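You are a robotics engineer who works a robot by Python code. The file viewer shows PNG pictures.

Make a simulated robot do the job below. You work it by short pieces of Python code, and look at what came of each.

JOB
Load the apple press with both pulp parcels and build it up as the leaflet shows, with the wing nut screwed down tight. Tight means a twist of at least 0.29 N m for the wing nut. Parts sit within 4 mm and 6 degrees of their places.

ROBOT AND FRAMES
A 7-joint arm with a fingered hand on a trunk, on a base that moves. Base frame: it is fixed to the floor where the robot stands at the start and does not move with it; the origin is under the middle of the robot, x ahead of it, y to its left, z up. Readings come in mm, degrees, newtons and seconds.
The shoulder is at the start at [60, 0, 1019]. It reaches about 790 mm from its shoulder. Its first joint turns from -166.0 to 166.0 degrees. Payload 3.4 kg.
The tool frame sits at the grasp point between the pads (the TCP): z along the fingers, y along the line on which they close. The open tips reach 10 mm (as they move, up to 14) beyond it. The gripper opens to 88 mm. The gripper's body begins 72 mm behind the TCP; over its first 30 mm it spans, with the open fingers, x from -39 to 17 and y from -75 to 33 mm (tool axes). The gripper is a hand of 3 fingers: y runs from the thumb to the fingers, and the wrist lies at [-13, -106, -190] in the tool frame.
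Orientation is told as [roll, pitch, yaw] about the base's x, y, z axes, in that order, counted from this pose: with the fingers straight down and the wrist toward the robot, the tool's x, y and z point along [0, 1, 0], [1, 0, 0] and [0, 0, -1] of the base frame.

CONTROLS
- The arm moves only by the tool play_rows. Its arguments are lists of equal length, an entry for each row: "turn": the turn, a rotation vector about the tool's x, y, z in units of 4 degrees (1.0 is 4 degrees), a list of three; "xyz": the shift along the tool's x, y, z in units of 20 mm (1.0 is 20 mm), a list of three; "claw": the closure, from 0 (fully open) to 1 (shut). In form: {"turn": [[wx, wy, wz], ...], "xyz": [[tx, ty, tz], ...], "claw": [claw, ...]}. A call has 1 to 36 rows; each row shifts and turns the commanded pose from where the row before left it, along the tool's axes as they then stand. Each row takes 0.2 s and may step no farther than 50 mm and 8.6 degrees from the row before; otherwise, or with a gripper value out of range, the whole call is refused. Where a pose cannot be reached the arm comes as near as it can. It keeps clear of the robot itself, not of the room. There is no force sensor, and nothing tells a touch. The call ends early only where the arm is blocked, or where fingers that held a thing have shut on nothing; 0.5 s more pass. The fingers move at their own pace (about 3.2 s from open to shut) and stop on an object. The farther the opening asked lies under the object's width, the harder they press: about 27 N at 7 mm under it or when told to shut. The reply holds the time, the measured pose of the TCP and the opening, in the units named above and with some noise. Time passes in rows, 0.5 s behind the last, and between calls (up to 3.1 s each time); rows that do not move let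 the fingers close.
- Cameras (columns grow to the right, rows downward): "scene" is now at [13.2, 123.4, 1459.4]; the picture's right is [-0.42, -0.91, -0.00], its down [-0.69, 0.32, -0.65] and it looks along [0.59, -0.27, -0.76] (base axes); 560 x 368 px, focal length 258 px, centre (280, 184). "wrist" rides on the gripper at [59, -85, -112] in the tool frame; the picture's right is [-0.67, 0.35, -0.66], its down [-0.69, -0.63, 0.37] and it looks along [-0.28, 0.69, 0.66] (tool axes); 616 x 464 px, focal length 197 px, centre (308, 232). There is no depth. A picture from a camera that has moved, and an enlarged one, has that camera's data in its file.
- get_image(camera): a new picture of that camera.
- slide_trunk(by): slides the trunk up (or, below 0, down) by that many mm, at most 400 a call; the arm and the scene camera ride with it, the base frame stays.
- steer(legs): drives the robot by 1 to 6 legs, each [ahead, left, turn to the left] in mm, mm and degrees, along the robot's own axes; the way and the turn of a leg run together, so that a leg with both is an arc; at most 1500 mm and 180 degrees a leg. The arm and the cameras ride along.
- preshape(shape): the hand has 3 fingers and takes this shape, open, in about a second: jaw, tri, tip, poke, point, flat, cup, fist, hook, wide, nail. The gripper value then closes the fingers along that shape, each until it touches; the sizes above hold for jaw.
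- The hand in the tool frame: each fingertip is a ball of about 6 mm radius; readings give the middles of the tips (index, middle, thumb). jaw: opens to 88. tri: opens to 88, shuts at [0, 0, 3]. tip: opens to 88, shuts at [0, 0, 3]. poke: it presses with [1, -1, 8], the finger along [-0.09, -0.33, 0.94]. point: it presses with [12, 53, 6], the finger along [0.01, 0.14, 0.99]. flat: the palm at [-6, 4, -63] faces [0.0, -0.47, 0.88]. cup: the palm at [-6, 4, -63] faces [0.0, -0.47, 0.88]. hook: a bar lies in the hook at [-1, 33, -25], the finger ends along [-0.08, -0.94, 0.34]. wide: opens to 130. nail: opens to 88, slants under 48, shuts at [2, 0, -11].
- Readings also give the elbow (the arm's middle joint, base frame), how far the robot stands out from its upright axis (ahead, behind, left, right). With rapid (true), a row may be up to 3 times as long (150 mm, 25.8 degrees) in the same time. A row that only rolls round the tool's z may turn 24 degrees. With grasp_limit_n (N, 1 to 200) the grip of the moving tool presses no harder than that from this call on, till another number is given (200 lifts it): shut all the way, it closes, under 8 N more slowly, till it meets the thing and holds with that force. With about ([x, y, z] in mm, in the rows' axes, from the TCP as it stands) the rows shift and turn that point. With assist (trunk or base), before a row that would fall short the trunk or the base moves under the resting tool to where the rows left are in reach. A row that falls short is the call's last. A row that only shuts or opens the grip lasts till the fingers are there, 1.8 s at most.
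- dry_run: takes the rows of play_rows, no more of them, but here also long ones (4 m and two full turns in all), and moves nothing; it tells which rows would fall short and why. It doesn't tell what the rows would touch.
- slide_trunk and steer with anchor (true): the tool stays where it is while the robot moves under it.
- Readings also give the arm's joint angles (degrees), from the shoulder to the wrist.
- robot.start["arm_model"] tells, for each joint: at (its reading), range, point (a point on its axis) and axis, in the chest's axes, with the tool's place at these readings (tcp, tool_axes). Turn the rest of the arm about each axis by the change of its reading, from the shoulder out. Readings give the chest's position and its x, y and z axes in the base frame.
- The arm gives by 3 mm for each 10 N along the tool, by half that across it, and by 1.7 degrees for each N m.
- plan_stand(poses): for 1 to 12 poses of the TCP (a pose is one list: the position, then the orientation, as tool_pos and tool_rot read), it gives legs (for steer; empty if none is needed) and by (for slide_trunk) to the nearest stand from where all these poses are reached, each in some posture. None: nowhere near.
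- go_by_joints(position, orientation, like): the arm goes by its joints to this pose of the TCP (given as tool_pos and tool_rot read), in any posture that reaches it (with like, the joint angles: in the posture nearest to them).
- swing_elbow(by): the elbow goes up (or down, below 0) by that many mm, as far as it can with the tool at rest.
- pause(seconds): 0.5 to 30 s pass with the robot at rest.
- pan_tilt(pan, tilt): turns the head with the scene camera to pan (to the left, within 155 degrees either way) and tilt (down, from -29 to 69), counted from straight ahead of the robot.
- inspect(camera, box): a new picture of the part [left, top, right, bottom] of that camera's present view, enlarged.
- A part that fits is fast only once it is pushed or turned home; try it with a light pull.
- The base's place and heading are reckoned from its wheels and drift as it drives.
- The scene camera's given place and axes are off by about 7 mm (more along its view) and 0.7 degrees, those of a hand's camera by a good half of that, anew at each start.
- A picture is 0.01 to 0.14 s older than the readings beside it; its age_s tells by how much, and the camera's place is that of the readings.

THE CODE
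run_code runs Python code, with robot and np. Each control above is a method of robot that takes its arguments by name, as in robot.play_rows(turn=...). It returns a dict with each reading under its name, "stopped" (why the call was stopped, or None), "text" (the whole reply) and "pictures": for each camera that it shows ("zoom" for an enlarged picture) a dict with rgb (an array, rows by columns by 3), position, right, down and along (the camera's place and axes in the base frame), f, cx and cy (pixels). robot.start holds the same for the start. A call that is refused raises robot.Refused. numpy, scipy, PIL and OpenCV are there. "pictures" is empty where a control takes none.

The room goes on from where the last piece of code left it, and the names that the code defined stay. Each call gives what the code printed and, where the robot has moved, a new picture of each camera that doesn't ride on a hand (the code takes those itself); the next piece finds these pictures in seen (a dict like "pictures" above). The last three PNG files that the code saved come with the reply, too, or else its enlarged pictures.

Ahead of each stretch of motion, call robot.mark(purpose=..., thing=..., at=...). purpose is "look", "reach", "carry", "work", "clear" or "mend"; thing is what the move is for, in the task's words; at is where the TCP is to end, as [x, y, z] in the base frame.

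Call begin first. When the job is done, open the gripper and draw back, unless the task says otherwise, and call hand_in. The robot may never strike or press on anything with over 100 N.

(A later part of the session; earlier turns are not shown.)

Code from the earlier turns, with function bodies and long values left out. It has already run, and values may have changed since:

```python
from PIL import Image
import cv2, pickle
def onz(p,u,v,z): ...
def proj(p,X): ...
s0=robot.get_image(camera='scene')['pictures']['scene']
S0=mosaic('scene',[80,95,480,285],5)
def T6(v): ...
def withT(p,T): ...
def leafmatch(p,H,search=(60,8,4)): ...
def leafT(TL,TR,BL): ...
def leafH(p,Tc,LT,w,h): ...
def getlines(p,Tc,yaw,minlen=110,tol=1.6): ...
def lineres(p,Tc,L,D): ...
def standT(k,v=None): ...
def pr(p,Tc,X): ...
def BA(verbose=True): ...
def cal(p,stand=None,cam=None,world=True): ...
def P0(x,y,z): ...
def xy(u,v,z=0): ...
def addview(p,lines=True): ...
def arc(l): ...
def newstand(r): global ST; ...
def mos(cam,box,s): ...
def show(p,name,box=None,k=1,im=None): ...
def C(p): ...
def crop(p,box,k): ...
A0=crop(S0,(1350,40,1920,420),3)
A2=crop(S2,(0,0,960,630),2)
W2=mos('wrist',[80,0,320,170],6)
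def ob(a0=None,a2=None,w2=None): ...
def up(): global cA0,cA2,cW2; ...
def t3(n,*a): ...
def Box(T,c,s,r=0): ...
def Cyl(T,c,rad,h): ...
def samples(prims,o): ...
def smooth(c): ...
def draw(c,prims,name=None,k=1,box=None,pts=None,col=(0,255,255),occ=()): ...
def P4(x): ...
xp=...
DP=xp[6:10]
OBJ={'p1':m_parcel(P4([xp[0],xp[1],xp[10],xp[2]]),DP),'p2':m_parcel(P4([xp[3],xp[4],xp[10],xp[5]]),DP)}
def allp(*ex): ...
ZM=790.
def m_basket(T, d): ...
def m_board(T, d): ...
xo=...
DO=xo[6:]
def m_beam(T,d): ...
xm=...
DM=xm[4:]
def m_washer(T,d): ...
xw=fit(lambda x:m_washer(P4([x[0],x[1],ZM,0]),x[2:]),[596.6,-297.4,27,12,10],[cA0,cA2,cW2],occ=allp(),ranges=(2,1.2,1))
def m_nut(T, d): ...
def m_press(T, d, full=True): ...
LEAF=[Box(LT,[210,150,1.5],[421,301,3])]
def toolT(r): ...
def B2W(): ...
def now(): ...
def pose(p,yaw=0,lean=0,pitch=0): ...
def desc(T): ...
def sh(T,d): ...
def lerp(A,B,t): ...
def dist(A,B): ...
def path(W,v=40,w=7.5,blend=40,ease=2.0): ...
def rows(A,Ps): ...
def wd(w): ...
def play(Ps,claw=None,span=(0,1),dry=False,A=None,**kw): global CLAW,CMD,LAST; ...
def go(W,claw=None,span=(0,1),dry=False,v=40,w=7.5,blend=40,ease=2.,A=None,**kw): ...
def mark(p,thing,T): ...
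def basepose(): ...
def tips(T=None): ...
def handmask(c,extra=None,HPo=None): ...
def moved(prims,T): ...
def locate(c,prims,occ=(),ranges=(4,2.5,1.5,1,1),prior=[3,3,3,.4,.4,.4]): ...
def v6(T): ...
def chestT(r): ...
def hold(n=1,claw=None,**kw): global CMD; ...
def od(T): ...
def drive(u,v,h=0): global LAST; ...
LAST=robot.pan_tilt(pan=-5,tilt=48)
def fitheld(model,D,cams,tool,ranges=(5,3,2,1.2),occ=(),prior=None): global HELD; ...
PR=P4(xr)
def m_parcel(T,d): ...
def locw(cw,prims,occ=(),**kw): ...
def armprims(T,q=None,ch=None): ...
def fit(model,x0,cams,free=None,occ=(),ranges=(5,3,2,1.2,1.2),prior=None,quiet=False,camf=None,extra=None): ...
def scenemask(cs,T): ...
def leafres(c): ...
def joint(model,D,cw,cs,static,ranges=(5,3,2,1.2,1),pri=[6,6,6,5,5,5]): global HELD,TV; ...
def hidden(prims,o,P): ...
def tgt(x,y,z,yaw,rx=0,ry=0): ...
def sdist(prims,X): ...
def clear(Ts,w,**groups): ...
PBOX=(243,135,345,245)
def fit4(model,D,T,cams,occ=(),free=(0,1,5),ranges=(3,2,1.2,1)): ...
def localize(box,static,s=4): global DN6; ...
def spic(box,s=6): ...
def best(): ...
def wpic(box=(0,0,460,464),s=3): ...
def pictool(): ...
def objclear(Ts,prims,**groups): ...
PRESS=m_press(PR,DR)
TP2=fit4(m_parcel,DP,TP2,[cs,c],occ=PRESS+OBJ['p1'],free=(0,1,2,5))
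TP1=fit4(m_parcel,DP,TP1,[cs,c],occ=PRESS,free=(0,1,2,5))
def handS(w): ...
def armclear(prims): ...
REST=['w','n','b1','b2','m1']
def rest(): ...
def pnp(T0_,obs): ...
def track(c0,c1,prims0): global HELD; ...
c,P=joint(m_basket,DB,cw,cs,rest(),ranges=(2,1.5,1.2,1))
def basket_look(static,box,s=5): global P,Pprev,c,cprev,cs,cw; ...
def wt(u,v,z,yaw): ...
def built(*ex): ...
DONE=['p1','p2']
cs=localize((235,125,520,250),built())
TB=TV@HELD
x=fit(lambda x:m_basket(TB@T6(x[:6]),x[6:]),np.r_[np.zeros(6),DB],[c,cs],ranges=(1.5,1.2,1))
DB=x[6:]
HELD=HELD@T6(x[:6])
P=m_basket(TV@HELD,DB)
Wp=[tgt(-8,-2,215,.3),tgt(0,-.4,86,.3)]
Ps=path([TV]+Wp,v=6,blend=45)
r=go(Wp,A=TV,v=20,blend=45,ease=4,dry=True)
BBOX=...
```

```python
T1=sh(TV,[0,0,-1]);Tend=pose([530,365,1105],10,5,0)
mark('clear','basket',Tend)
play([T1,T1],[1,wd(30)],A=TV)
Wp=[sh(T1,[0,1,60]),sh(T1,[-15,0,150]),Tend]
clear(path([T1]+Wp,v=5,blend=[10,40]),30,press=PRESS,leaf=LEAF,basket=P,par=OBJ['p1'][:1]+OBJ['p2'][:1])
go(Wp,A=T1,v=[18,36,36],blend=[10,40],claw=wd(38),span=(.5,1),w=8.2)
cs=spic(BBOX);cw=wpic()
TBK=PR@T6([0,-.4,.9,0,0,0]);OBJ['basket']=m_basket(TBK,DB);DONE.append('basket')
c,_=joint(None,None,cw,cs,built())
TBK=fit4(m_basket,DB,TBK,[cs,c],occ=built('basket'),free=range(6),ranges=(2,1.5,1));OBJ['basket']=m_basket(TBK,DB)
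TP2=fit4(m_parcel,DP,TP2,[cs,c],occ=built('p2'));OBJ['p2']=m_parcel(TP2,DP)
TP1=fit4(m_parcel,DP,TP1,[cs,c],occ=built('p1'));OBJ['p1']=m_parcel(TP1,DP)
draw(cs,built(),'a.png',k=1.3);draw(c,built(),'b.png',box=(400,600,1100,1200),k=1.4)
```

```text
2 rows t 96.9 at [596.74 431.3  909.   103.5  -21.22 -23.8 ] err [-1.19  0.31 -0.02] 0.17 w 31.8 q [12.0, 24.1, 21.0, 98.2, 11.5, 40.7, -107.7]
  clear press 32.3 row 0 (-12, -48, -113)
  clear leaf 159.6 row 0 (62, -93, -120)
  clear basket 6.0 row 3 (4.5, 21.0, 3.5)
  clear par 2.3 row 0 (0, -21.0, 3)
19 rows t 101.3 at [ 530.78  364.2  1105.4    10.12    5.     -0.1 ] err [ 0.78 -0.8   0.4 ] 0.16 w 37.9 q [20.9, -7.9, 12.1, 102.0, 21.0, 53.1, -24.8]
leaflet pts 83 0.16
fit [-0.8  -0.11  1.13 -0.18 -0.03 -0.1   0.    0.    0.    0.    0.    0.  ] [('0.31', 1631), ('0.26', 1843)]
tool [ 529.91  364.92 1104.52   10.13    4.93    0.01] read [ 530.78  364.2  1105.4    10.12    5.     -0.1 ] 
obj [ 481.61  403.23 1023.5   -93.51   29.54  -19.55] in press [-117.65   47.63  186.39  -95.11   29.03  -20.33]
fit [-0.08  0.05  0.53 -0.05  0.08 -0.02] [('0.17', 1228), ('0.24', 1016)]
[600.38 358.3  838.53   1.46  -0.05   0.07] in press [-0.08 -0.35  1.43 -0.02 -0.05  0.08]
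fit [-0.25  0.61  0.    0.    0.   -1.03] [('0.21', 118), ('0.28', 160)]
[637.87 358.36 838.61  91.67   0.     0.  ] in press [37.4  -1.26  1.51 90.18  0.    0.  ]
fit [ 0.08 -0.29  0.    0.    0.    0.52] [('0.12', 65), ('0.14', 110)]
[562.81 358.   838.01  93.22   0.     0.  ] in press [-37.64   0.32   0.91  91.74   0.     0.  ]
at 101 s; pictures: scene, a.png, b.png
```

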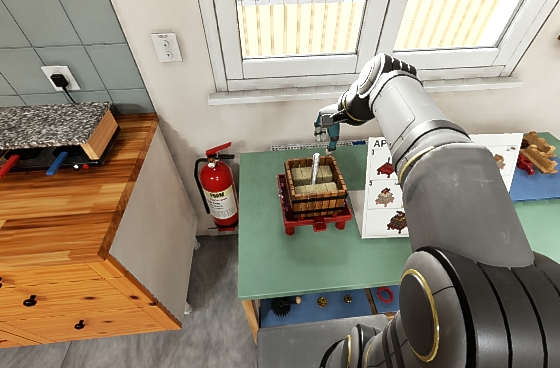

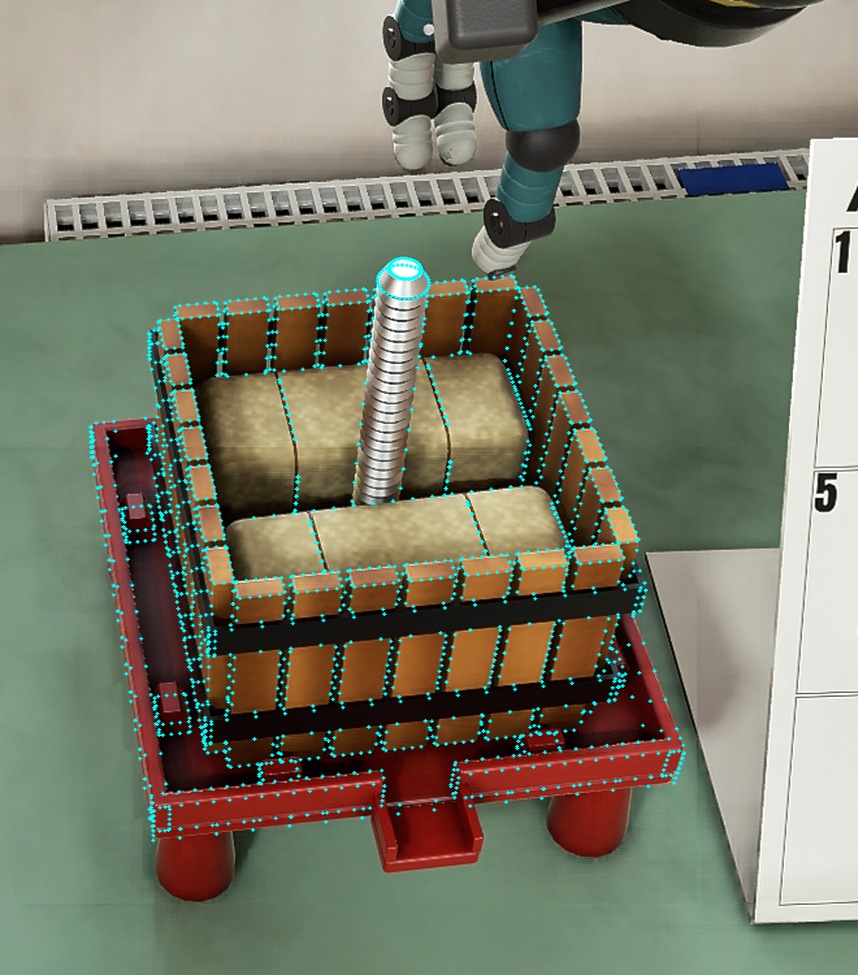

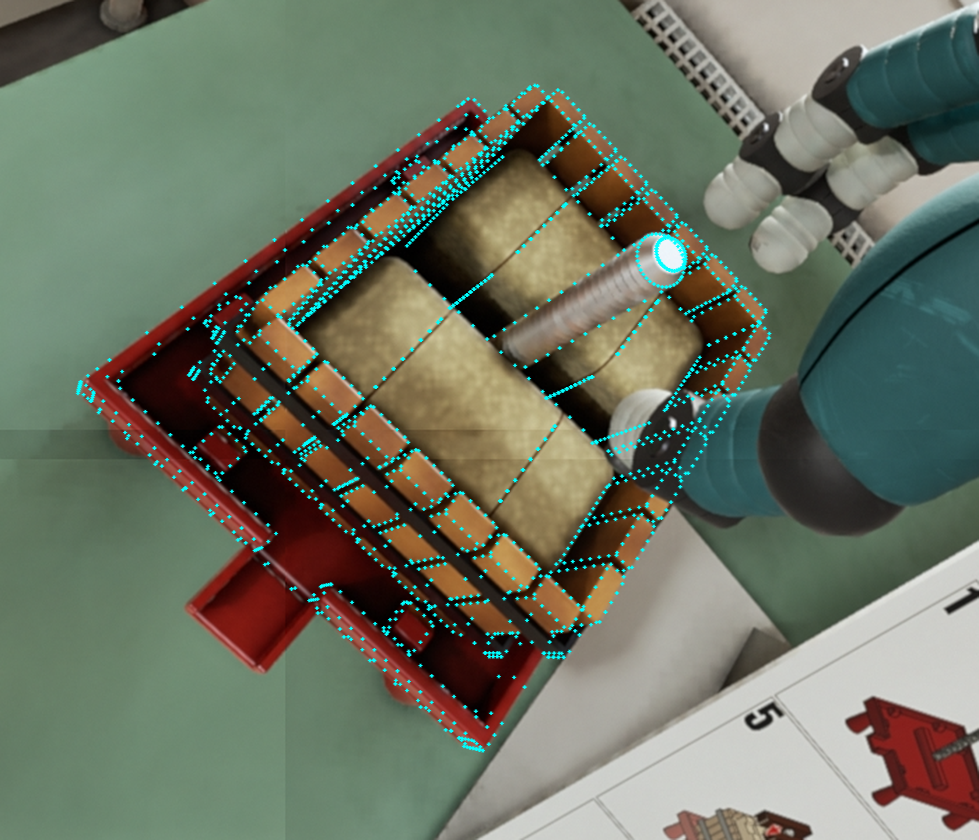

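```python
OB1=P4([xo[0],xo[1],ZM,xo[2]]);OB2=P4([xo[3],xo[4],ZM,xo[5]])
mark('reach','first pressing board',(OB1@np.r_[-22,0,29,1])[:3])
drive(63,-460,-0.2)
cs=localize((20,130,420,290),rest())
MBOX=(235,135,385,230);cs=spic(MBOX);cw=wpic((150,130,420,380),6)
c,_=joint(None,None,cw,cs,rest())
draw(cs,rest(),'a.png',k=2);draw(c,rest(),'b.png',k=.8)
```

```text
leg [   5.27 -818.43   -0.03] None t 105.7 [  58.94 -470.38   -0.67] [524.0, 274.0, 276.0, 281.0] w 37.9
leaflet pts 158 0.05
fit [ 0.16 -0.21  0.01  0.    0.01  0.01 -0.01 -0.    0.  ] [('0.38', 793)]
stand [ 5.67  6.47  0.09 -0.    0.12  0.13 -0.01 -0.    0.  ] [  62.71 -462.65   -0.58]
fit [-2.05  1.27  0.87 -0.    0.08  0.07  0.    0.    0.    0.    0.    0.  ] [('0.19', 584), ('0.27', 799)]
tool [ 531.28 -455.81 1103.67    9.87    4.97   -0.02] read [ 530.14 -455.19 1105.1     9.92    4.9     0.  ] 
obj [ 483.11 -417.25 1022.7   -93.8    29.48  -19.67] in press [-137.37 -772.61  185.59  -95.4    28.97  -20.45]
at 106 s; pictures: scene, a.png, b.png
```

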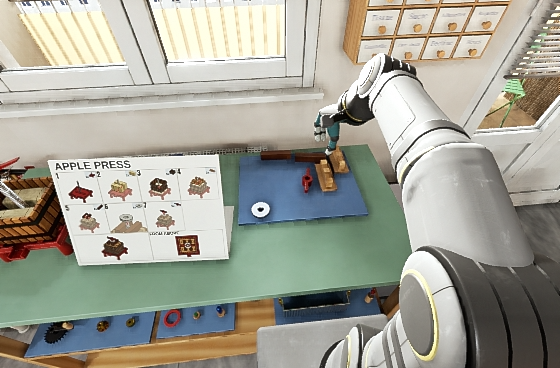

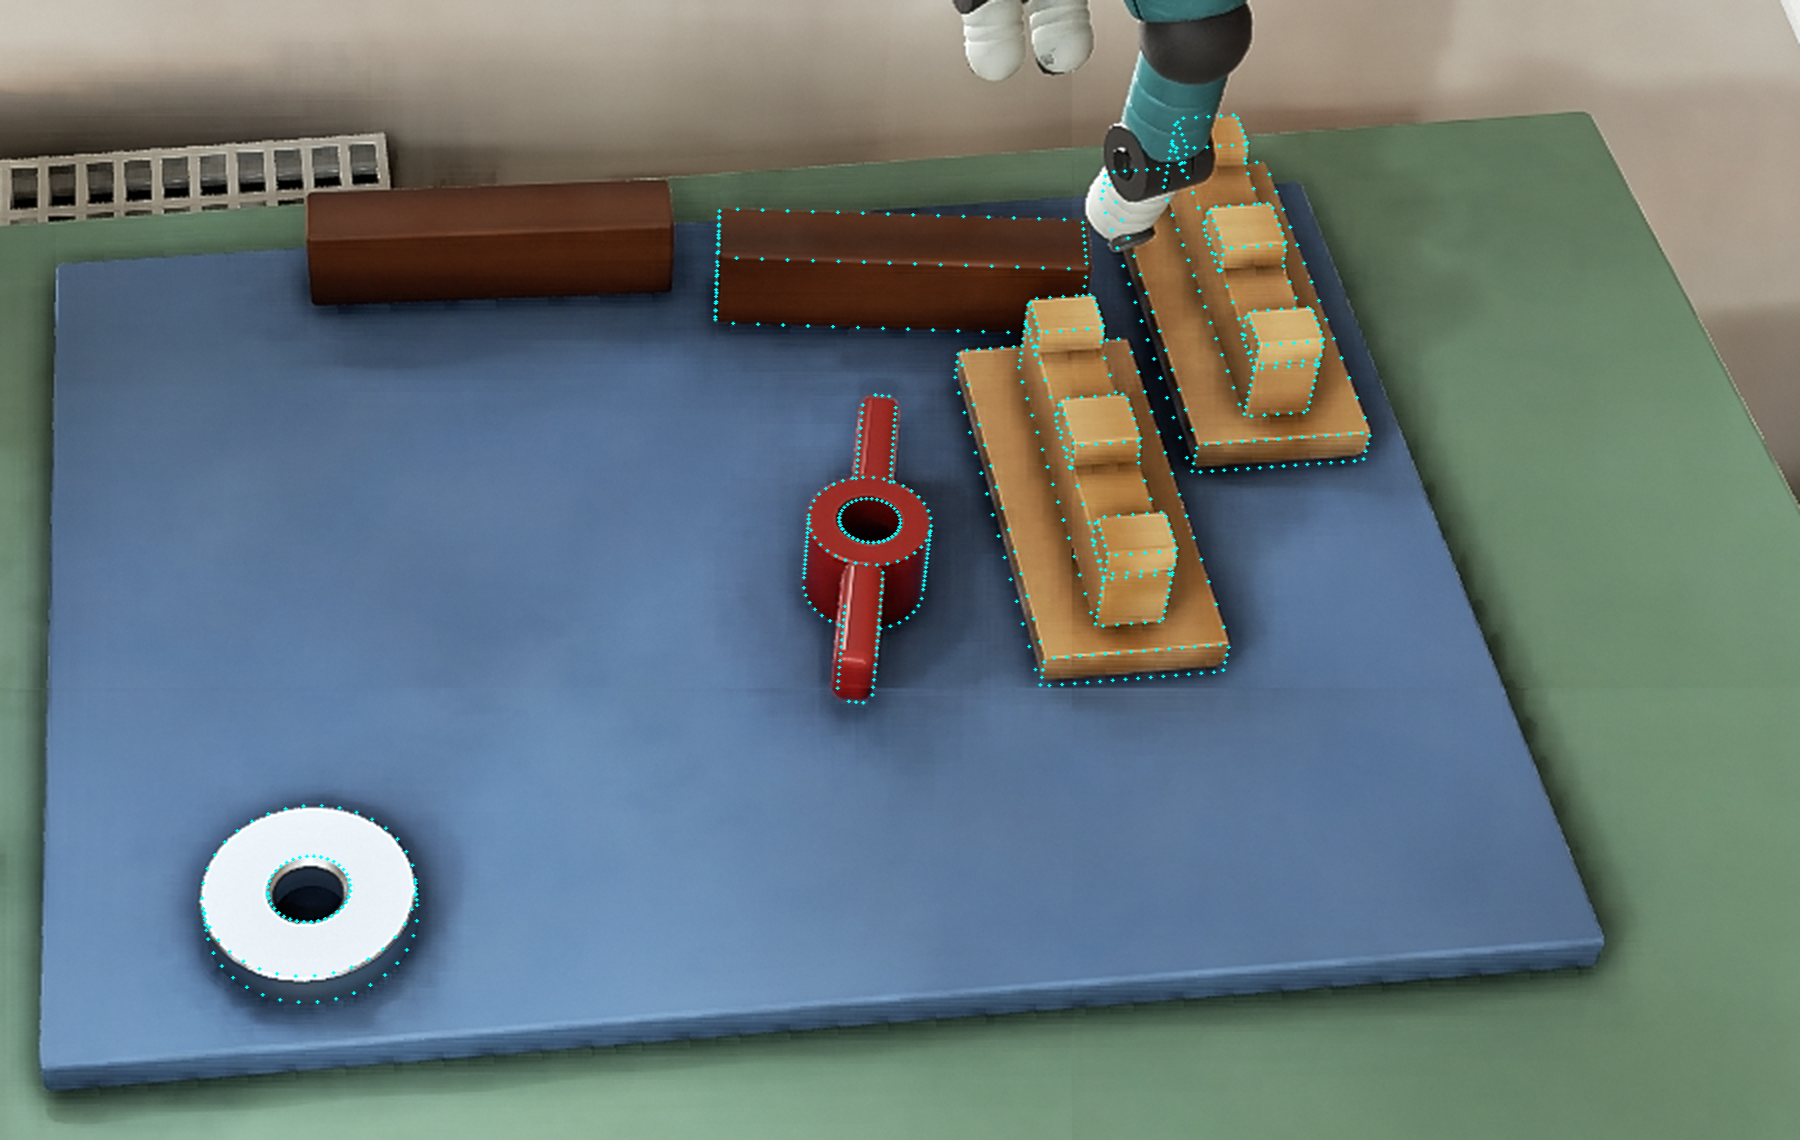

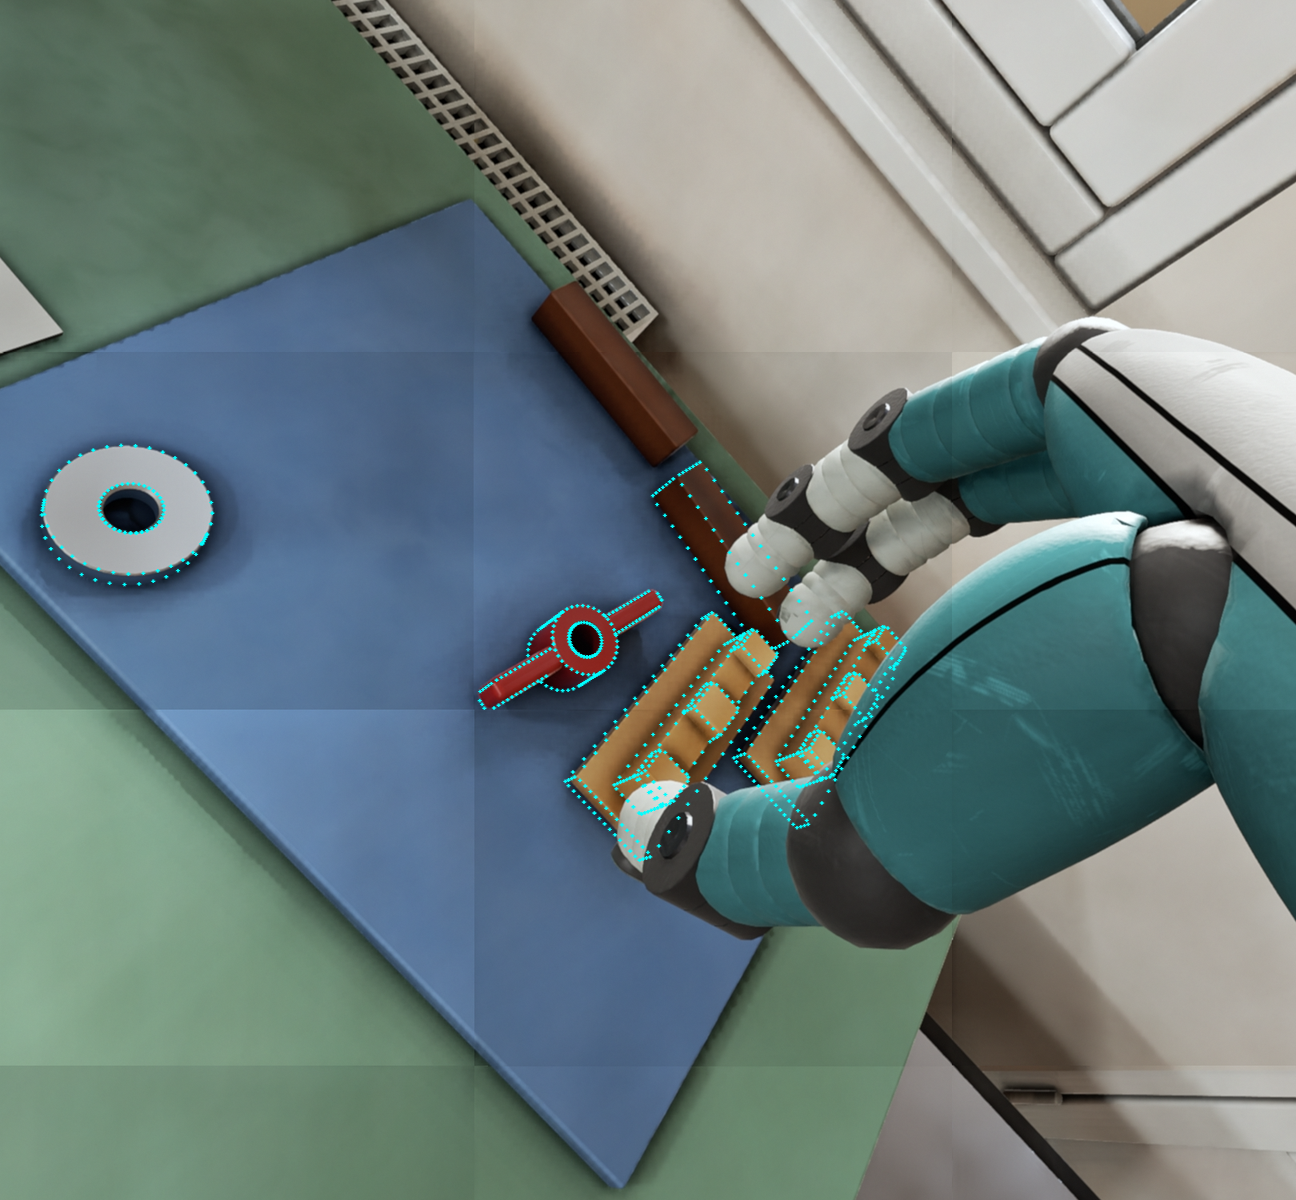

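```python
q=np.array([onz(cs,a/2,b/2,818) for a,b in [(308,193),(670,180),(673,226),(307,240)]]);print(q)
OM2=fit4(m_beam,DM,P4([*q.mean(0)[:2],ZM,np.degrees(np.arctan2(*(q[0]-q[1])[[1,0]]))]),[cs,c]);OM1=P4(xm)
OBJ['m2']=m_beam(OM2,DM);REST.append('m2')
xw=fit(lambda x:m_washer(P4([x[0],x[1],ZM,0]),x[2:]),xw,[cs,c,C(A0),C(A2),C(W2)],occ=m_parcel(P4([xp[0],xp[1],ZM,xp[2]]),DP),ranges=(2,1.2,1));DW=xw[2:];OW=P4([xw[0],xw[1],ZM,0]);OBJ['w']=m_washer(OW,DW)
G=pose((OB1@np.r_[-22,0,29,1])[:3],-90+xo[2],18);HELD=np.linalg.inv(G)@OB1
print('at place');clear([tgt(38.5,0,76.5,90)],30,press=PRESS,leaf=LEAF,basket=OBJ['basket'])
Wp=[sh(G,[-20,10,140]),sh(G,[0,0,45])]
clear(path([TV]+Wp+[G],v=5),38,parts=rest())
r=go(Wp+[G],A=TV,dry=True)
if 'every row' in r['text']:
    go(Wp,A=TV,v=[42,28],w=8.2,blend=50)
    cw=wpic((0,0,616,464));cs=spic(MBOX,5);c,_=joint(None,None,cw,cs,rest());draw(c,rest(),'a.png',k=.6)
```

```text
[[ 867.37 -312.28  818.  ]
 [ 860.74 -430.09  818.  ]
 [ 837.9  -428.05  818.  ]
 [ 844.15 -310.75  818.  ]]
fit [-0.28  0.3   0.    0.    0.    0.18] [('0.23', 70), ('0.23', 84)]
[ 852.22 -370.55  790.     86.96    0.      0.  ] in press [ 232.83 -735.48  -47.1    85.47    0.      0.  ]
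fit [ 596.82 -297.44   28.92   10.88   11.09] [('0.26', 106), ('0.17', 100), ('0.36', 111), ('0.27', 108), ('0.28', 108)]
at place
  clear press 11.8 row 0 (0, -21.0, 3)
  clear leaf 40.6 row 0 (-12, -48, -113)
  clear basket 0.9 row 0 (-11, np.float64(30.10344827586207), np.float64(-6.586206896551724))
  clear parts 4.5 row 73 (-9.5, 25.0, 3.5)
19 rows: every row is in reach
fingertips at the last pose, as now bent (base frame): [[525.0, -731.0, 819.0], [511.0, -727.0, 814.0], [533.0, -681.0, 818.0]]
17 rows t 109.6 at [ 698.95 -539.06  864.6   -90.05   18.     -0.21] err [-0.35  0.11  0.6 ] 0.31 w 37.9 q [3.5, 49.3, 11.3, 70.8, -56.6, 59.5, 128.8]
fit [ 0.62  0.3   1.16  0.12  0.12 -0.06  0.    0.    0.    0.    0.    0.  ] [('0.25', 574), ('0.29', 324)]
tool [ 700.41 -538.07  864.3   -90.17   18.05   -0.29] read [ 698.95 -539.06  864.6   -90.05   18.     -0.21] 
obj [ 722.43 -537.96  835.32   -0.08    0.27   -0.05] in press [  98.76 -899.47   -1.78   -1.57    0.27   -0.06]
at 110 s; pictures: scene, a.png
```

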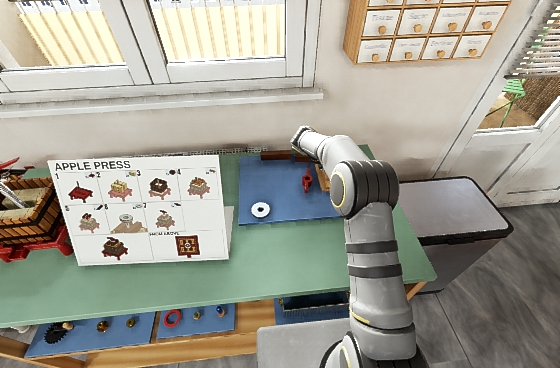

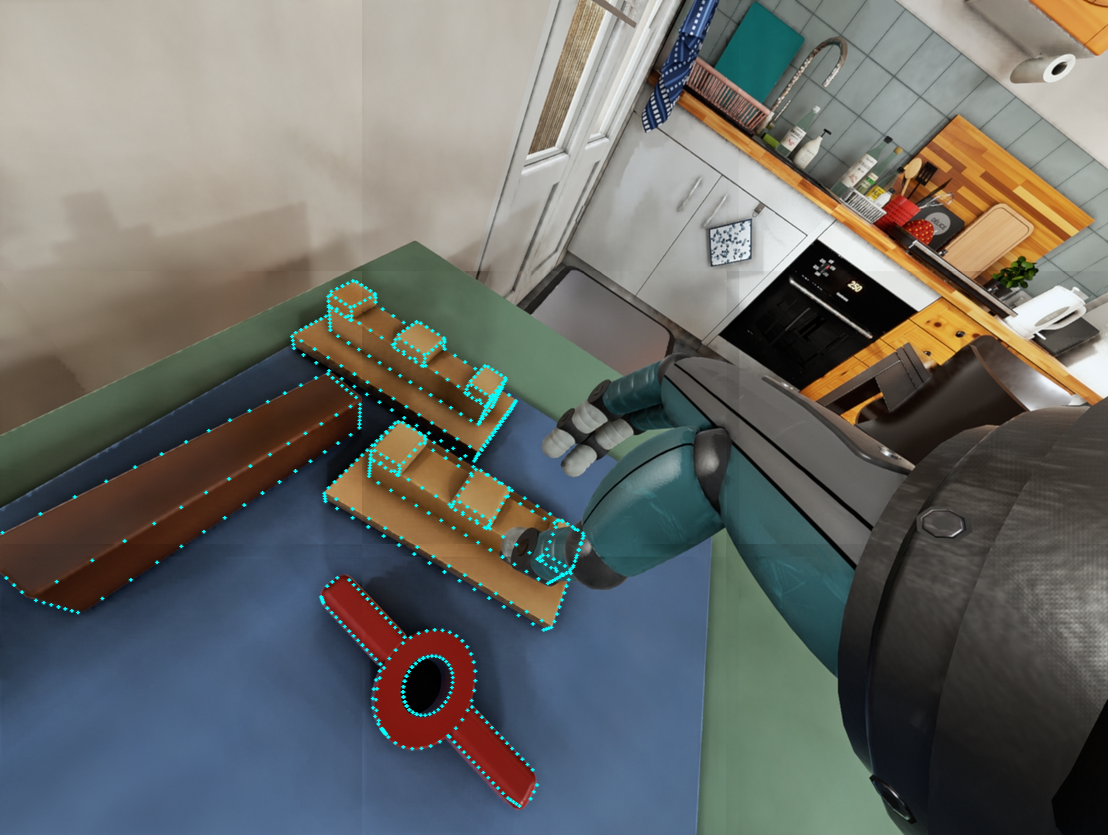

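```python
G=pose((OB1@np.r_[-20,0,30,1])[:3],-90+xo[2],18);HELD=np.linalg.inv(G)@OB1
go([G],A=TV,v=14,claw=wd(34))
play([G],[1],A=G);print(LAST['fingertips'])
if 8<LAST['gripper_width']<26:
    REST.remove('b1')
    mark('carry','first pressing board',tgt(38.5,0,76.5,90))
    go([sh(G,[0,0,60]),pose([650,-510,980],-62,18),wt(565,-430,1075,91.5)],A=G,v=[14,34,36],w=7.5,blend=[20,60],ease=2)
cw=wpic();cs=spic((235,90,385,230),5)
c,P=joint(m_board,DO,cw,cs,rest(),ranges=(6,4,2,1.2,1))
draw(c,P,'a.png',box=(400,450,1300,1200));draw(cs,P,'b.png',k=1.4)
```

```text
6 rows t 111.1 at [ 700.03 -539.6   821.9   -90.02   17.9     0.21] err [-1.27 -0.42  1.9 ] 0.26 w 33.3 q [2.1, 54.4, 9.0, 70.3, -58.6, 56.1, 132.7]
1 rows t 112.6 at [ 699.71 -540.72  820.7   -89.95   17.9     0.42] err [-1.59 -1.54  0.7 ] 0.43 w 11.1 q [2.1, 54.5, 8.9, 70.2, -58.6, 56.1, 132.8]
[[3.9, 12.3, 3.5], [-9.7, 13.0, 3.2], [0.2, -12.8, 3.6]]
19 rows t 116.9 at [ 565.04 -448.66 1106.7     1.75   17.4     0.1 ] err [-0.48  1.33  1.7 ] 0.65 w 11.0 q [39.0, -1.0, 28.7, 96.8, 27.9, 52.3, -17.4]
leaflet pts 13 0.06
fit [-1.53 -0.33 -0.71  0.01 -0.09  0.05 -0.16  1.06 -0.21  0.95 -2.65  0.82] [('0.21', 293), ('0.31', 775)]
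tool [ 564.49 -448.97 1105.53    1.59   17.32    0.07] read [ 565.04 -448.66 1106.7     1.75   17.4     0.1 ] 
obj [ 564.65 -430.95 1074.58   91.05   -3.35    1.  ] in press [ -56.21 -788.41  237.48   89.56   -3.32    1.09]
at 117 s; pictures: scene, a.png, b.png
```

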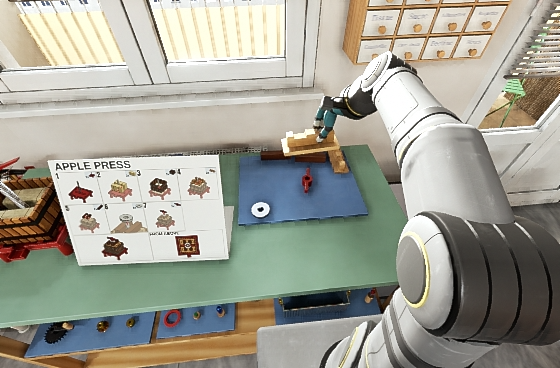

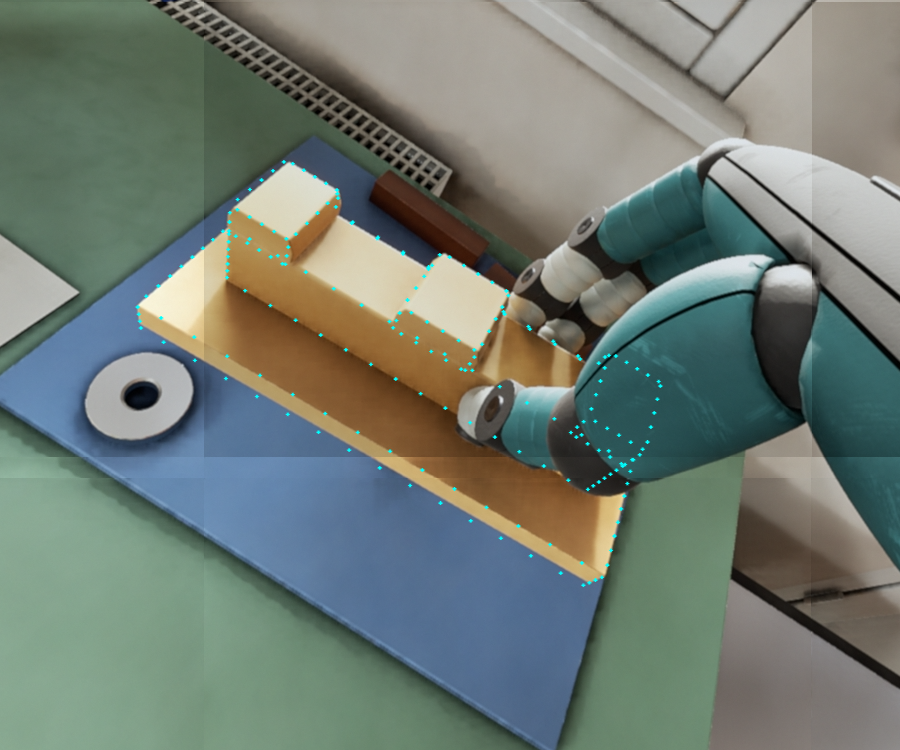

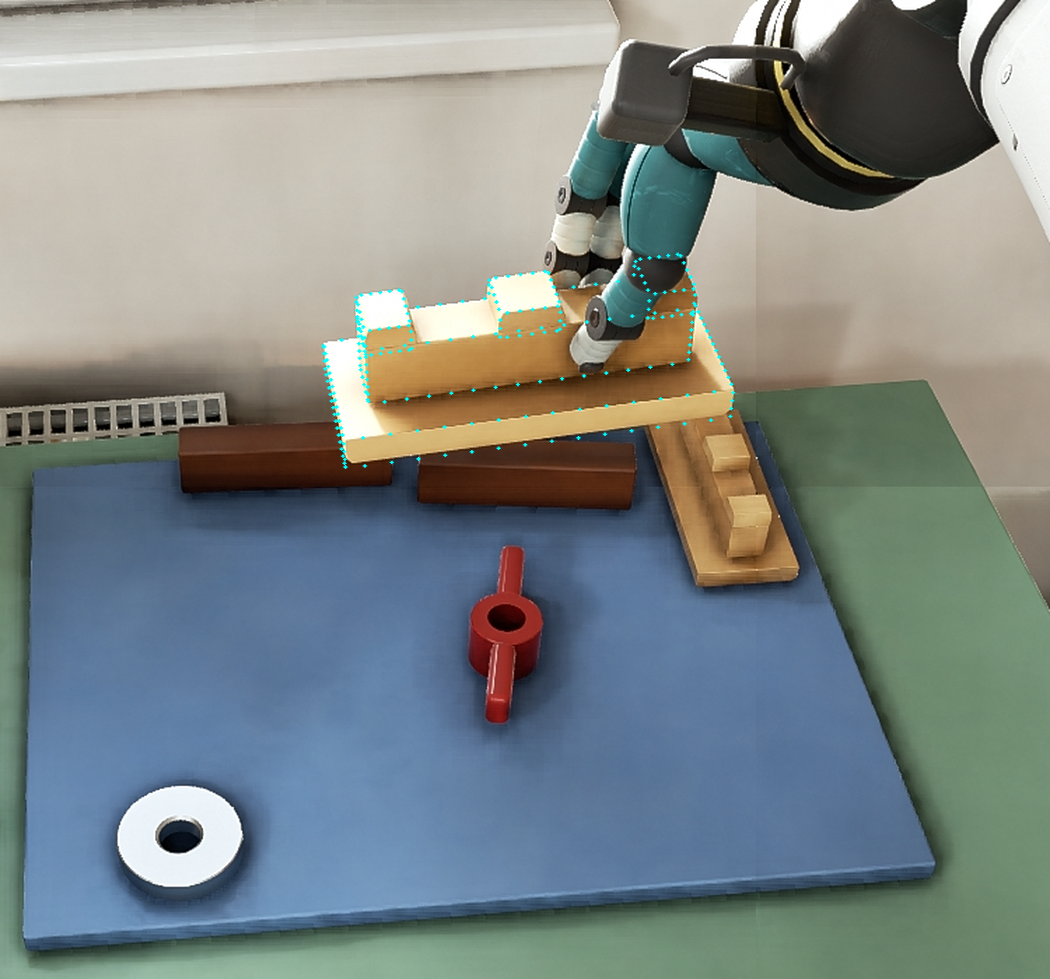

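```python
def m_board(T,d):
    P=[Box(T,[0,0,(d[2]+d[9])/2],[d[0],d[1],d[2]-d[9]]),Box(T,[0,0,(d[2]+d[5])/2],[d[3],d[4],d[5]-d[2]])]
    for c,l in((-d[10],d[7]),(0,d[8]),(d[10],d[7])):P.append(Box(T,[c,0,(d[5]+d[6])/2-1],[l,d[4],d[6]-d[5]+2]))
    return P
DO=np.r_[DO[:9],2.5,46.8];TB=TV@HELD
x=fit(lambda x:m_board(TB@T6(x[:6]),x[6:]),np.r_[np.zeros(6),DO],[c,cs],free=[0,1,2,3,4,5,6,7,8,9,10,11,13,14,15,16],ranges=(1.5,1.2,1));DO=x[6:];HELD=HELD@T6(x[:6]);OBJ['b2']=m_board(OB2,DO)
drive(62,295,-0.3)
cs=localize((235,125,520,250),built())
def look(model,D,box=PBOX,ranges=(4,2.5,1.5,1.2,1)):
    global cw,cs,c,P
    cw=wpic();cs=spic(box);c,P=joint(model,D,cw,cs,built(),ranges=ranges)
look(m_board,DO,(235,95,355,245))
Wp=[tgt(47,-3,215,90),tgt(45,-2,150,90),tgt(41,-.3,109,90)]
Ps=path([TV]+Wp,v=6,blend=30);clear(Ps,20,leaf=LEAF,press=PRESS);objclear(Ps,m_board(HELD,DO)[:1],press=PRESS,leaf=LEAF,basket=OBJ['basket'])
r=go(Wp,A=TV,v=24,blend=30,dry=True);draw(cs,P+built(),'b.png',k=1)
```

```text
fit [ -0.13  -0.14  -0.09   0.01  -0.2    0.19 130.16  54.27  12.04 109.66  19.8   34.11  41.91  15.25  20.17   1.75  47.05] [('0.11', 128), ('0.18', 182)]
leg [ -6.59 757.4    0.28] None t 121.0 [ 68.15 307.52  -0.68] [548.0, 274.0, 281.0, 276.0] w 10.9
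leaflet pts 60 0.06
fit [-0.13 -0.59  0.02 -0.   -0.1  -0.11 -0.   -0.03  0.03] [('0.30', 1903)]
stand [-5.08 -9.77  0.18  0.   -0.03 -0.03  0.01 -0.02  0.02] [ 65.81 296.76  -0.5 ]
leaflet pts 75 0.16
fit [-0.06 -0.09 -0.68  0.07 -0.04 -0.01 -0.14 -0.26 -0.6   0.06 -0.23  0.15] [('0.25', 1106), ('0.18', 2035)]
tool [ 563.34  310.1  1105.28    1.67   17.39    0.14] read [ 563.53  308.61 1105.1     1.7    17.5    -0.  ] 
obj [ 563.38  327.59 1074.72   91.16   -3.31    1.05] in press [-37.85 -30.1  237.61  89.68  -3.28   1.14]
  clear leaf 45.6 row 33 (-12, -48, -113)
  clear press 12.7 row 33 (-1, np.float64(-24.78888888888889), -14)
  obj clear press 4.9 row 33 of 34
  obj clear leaf 62.0 row 3 of 34
  obj clear basket 9.7 row 33 of 34
10 rows: every row is in reach
fingertips at the last pose, as now bent (base frame): [[718.0, 169.0, 973.0], [715.0, 156.0, 969.0], [691.0, 171.0, 972.0]]
at 121 s; pictures: scene, b.png
```

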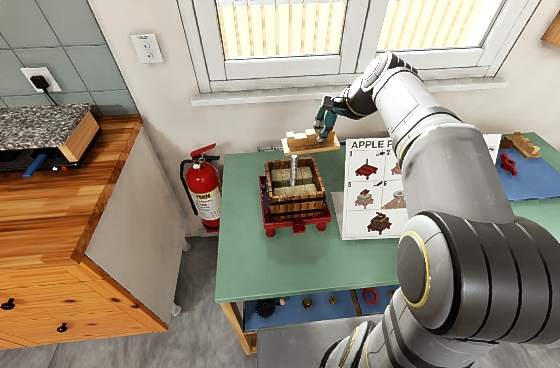

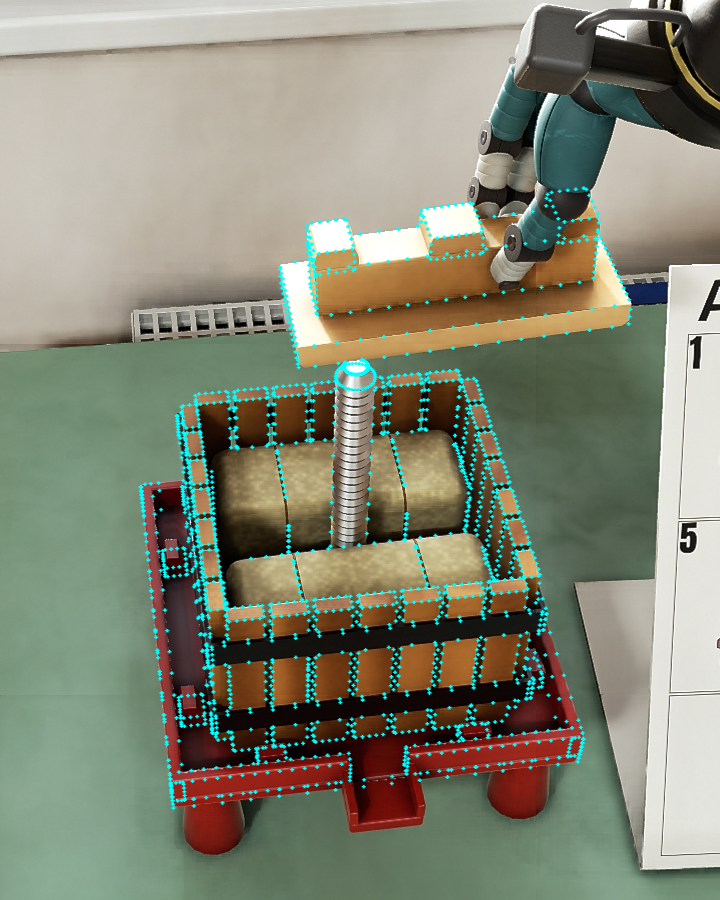

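```python
mark('carry','first pressing board',tgt(38.5,0,76.5,90))
go(Wp,A=TV,v=24,blend=30)
look(m_board,DO);draw(cs,P+built(),'a.png',k=1.2);draw(c,P+built(),'b.png',box=(300,400,1300,1250),k=.9)
k=(73.6,500.8,2377.5)
z_=dict(s0);z_.update(f=2377.5*2,cx=(280+(280-315)*9.2)*2,cy=(184+(184-188)*9.2)*2)
cn=np.float32([proj(S0,onz(z_,*a,800))[0] for a in [(443,281),(793,247),(795,574),(451,608)]])
Hh=cv2.getPerspectiveTransform(np.float32([[50,50],[850,50],[850,850],[50,850]]),cn-.5);im=cv2.warpPerspective(S0['rgb'],Hh,(900,900),flags=cv2.INTER_CUBIC|cv2.WARP_INVERSE_MAP)
for y in(-65.5,-48.5,-28.5,-11.5,11.5,28.5,48.5,65.5):cv2.line(im,(250,int(450+4*y)),(290,int(450+4*y)),(0,255,255),1)
for x_ in(-36.5,-12.5,12.5,36.5):cv2.line(im,(int(450+4*x_),200),(int(450+4*x_),245),(0,255,255),1)
Image.fromarray(im).save('c.png')
```

```text
10 rows t 123.6 at [640.31 341.33 975.2    2.28  20.9    1.07] err [-0.63  1.14 -0.4 ] 0.36 w 10.9 q [31.9, 22.5, 32.3, 96.5, 20.7, 28.6, -16.2]
fit [-1.   -0.34 -1.13 -0.02  0.08 -0.03  0.06  0.21  0.52 -0.16 -0.23 -0.11] [('0.17', 1055), ('0.20', 1758)]
tool [641.03 341.19 975.58   2.29  20.73   1.23] read [640.31 341.33 975.2    2.28  20.9    1.07] 
obj [641.76 360.58 945.57  91.51  -0.15  -0.06] in press [ 41.36   0.86 108.46  90.02  -0.16  -0.06]
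at 124 s; pictures: scene, a.png, b.png, c.png
```

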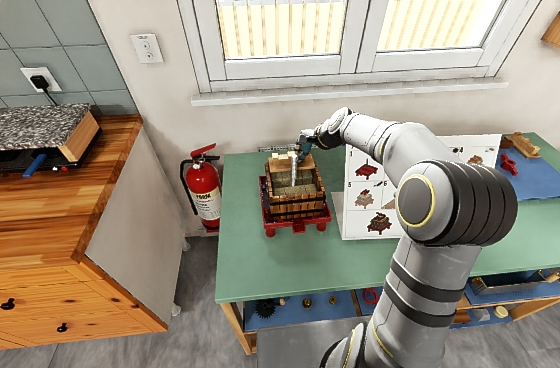

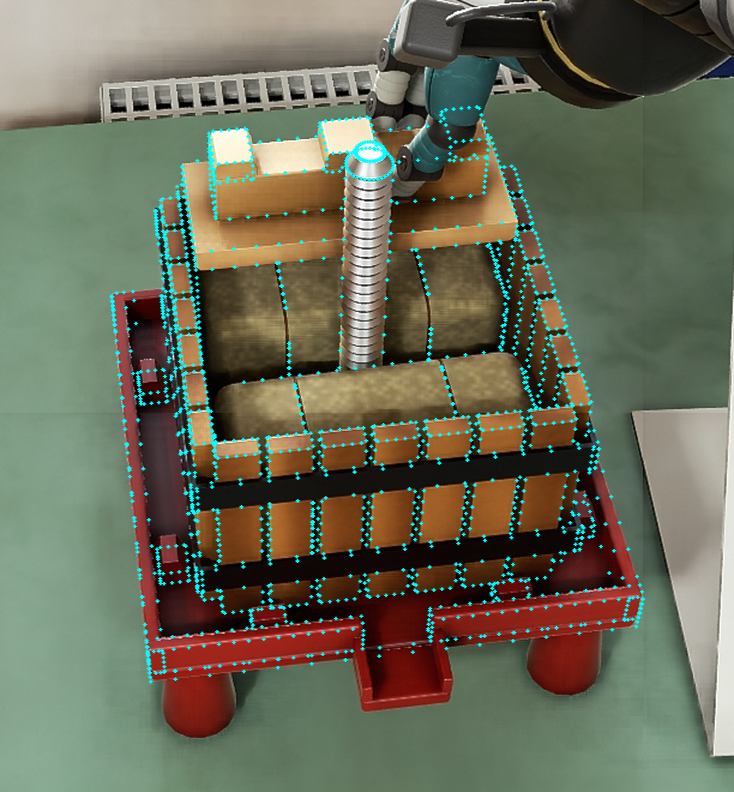

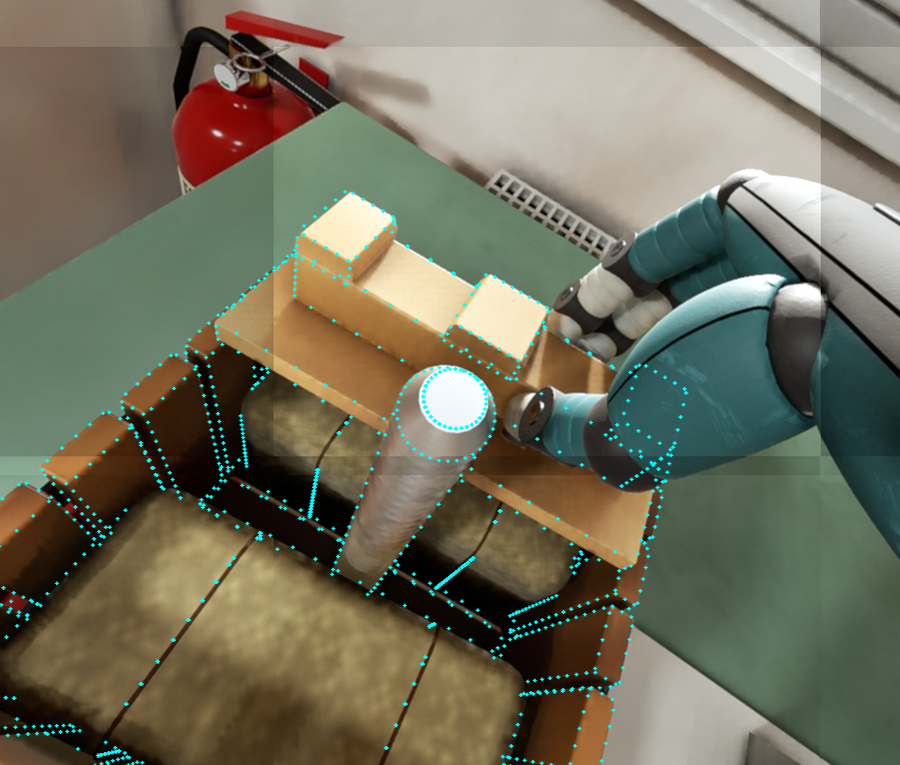

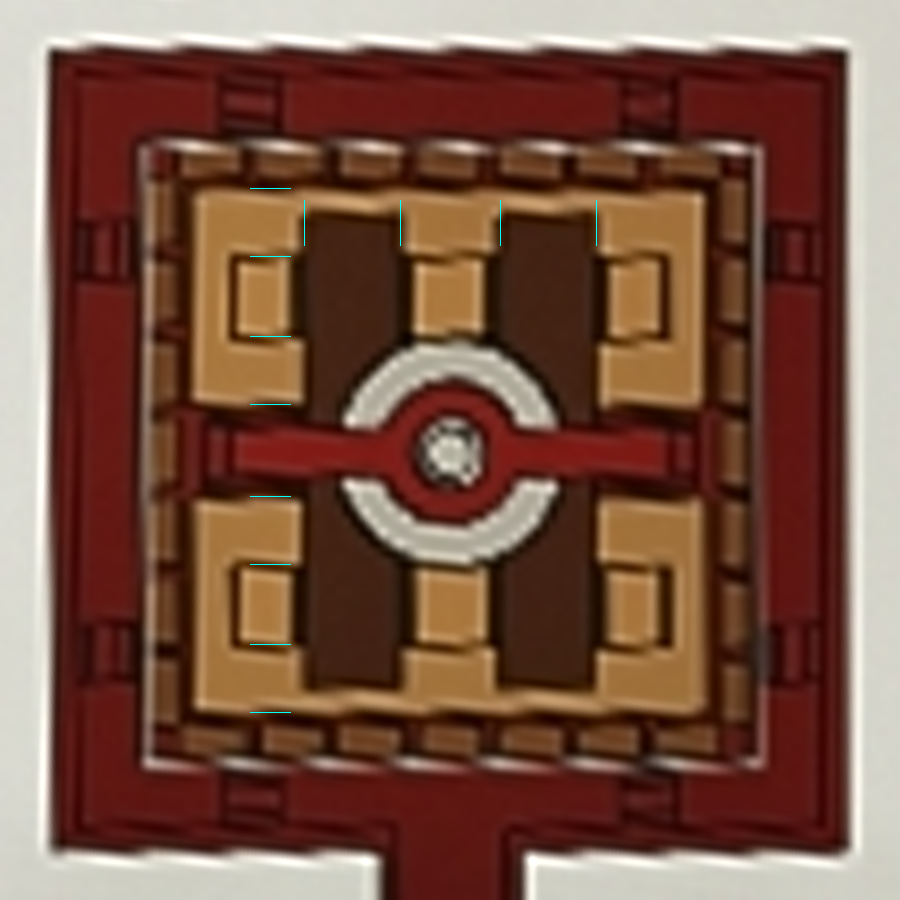

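```python
go([tgt(38.5,-.3,104,90),tgt(38.5,-.3,76.3,90)],A=TV,v=[4,7],blend=2)
look(m_board,DO);draw(c,P+built(),'b.png',box=(300,300,1300,1250),k=.8)
```

```text
8 rows t 125.8 at [638.33 337.58 943.5    2.32  20.7    1.18] err [ 0.11 -2.3   0.13] 0.20 w 10.9 q [33.3, 25.4, 33.5, 99.6, 22.0, 23.7, -20.0]
fit [-0.15  1.08 -0.69  0.    0.    0.07  0.01 -0.25 -0.16 -0.53 -0.15 -0.4 ] [('0.16', 979), ('0.21', 1739)]
tool [638.95 338.77 943.5    2.27  20.77   1.19] read [638.33 337.58 943.5    2.32  20.7    1.18] 
obj [639.7  358.06 913.62  91.68  -0.25  -0.67] in press [39.22 -1.61 76.51 90.2  -0.27 -0.66]
at 126 s; pictures: scene, b.png
```

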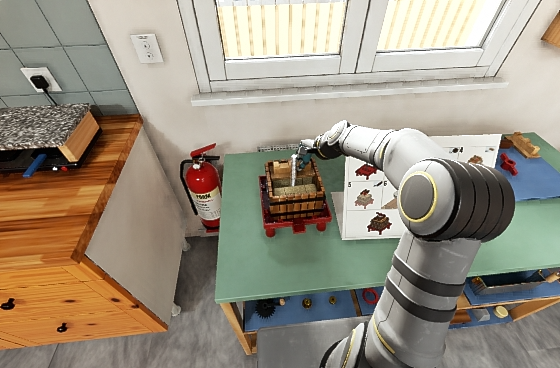

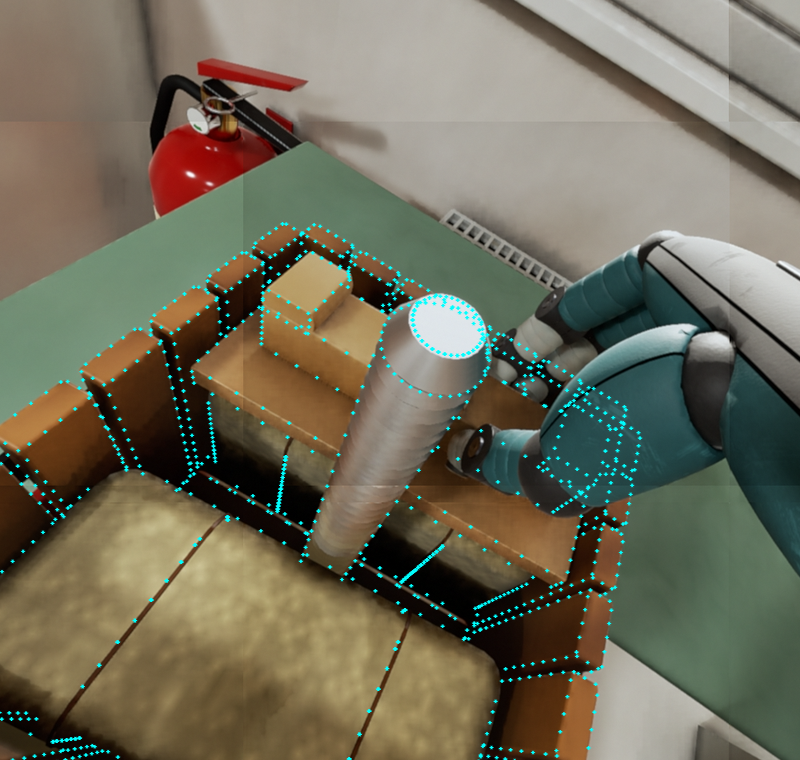

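```python
T1=tgt(38.6,-.1,76.2,90,0,-.3);Tend=pose([545,305,1100],-18,20,0)
play([T1,T1],[1,1],A=TV)
mark('clear','first pressing board',Tend)
play([T1],[wd(27)],A=T1);print(LAST['fingertips'])
Wp=[sh(T1,[0,-3,35]),sh(T1,[0,-8,125]),Tend]
clear(path([T1]+Wp,v=5,blend=[10,40]),28,press=PRESS,leaf=LEAF,basket=OBJ['basket'],b=P)
go(Wp,A=T1,v=[15,36,36],blend=[10,40],claw=wd(38),span=(.4,1))
cs=spic(PBOX);cw=wpic()
TB1=PR@T6([38.6,-.3,76.3,0,0,90]);OBJ['b1']=m_board(TB1,DO);DONE.append('b1')
c,_=joint(None,None,cw,cs,built())
TB1=fit4(m_board,DO,TB1,[cs,c],occ=built('b1'),free=range(6),ranges=(2,1.5,1));OBJ['b1']=m_board(TB1,DO)
draw(cs,built(),'a.png',k=1.2)
```

```text
2 rows t 126.4 at [637.15 339.64 943.1    2.07  21.3    0.75] err [-1.27 -0.49 -0.01] 0.31 w 10.9 q [33.4, 25.4, 33.6, 99.6, 22.3, 24.1, -19.8]
1 rows t 127.9 at [636.96 339.17 943.4    2.21  21.3    0.86] err [-1.45 -0.95  0.29] 0.37 w 28.6 q [33.5, 25.5, 33.6, 99.6, 22.3, 24.1, -19.9]
[[4.3, 20.1, 4.1], [-9.0, 21.5, 2.6], [-0.2, -20.9, 3.0]]
  clear press 9.9 row 0 (0, -20.0, 3)
  clear leaf 37.9 row 0 (-12, -48, -113)
  clear basket 3.1 row 0 (-11, np.float64(29.06896551724138), np.float64(-6.724137931034483))
  clear b 2.4 row 0 (-9.5, 20.0, 3.5)
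10 rows t 131.1 at [ 543.77  304.66 1099.7   -18.04   20.2    -0.11] err [-1.23 -0.34 -0.3 ] 0.22 w 36.6 q [36.0, -11.6, 25.8, 108.2, 22.7, 43.8, 4.6]
leaflet pts 80 0.22
fit [ 0.08  0.47  0.13 -0.03 -0.02 -0.01  0.    0.    0.    0.    0.    0.  ] [('0.37', 1593), ('0.35', 1856)]
tool [ 543.9   305.81 1099.31  -17.97   20.2    -0.06] read [ 543.77  304.66 1099.7   -18.04   20.2    -0.11] 
obj [ 550.45  323.62 1069.21   71.89   -0.64    0.74] in press [-50.88 -33.73 232.1   70.41  -0.63   0.76]
fit [ 0.82  1.82  0.88 -0.95  0.19  1.41] [('0.29', 214), ('0.27', 187)]
[637.2  360.13 914.28  92.9   -0.15  -0.96] in press [36.78  0.52 77.18 91.41 -0.17 -0.95]
at 131 s; pictures: scene, a.png
```

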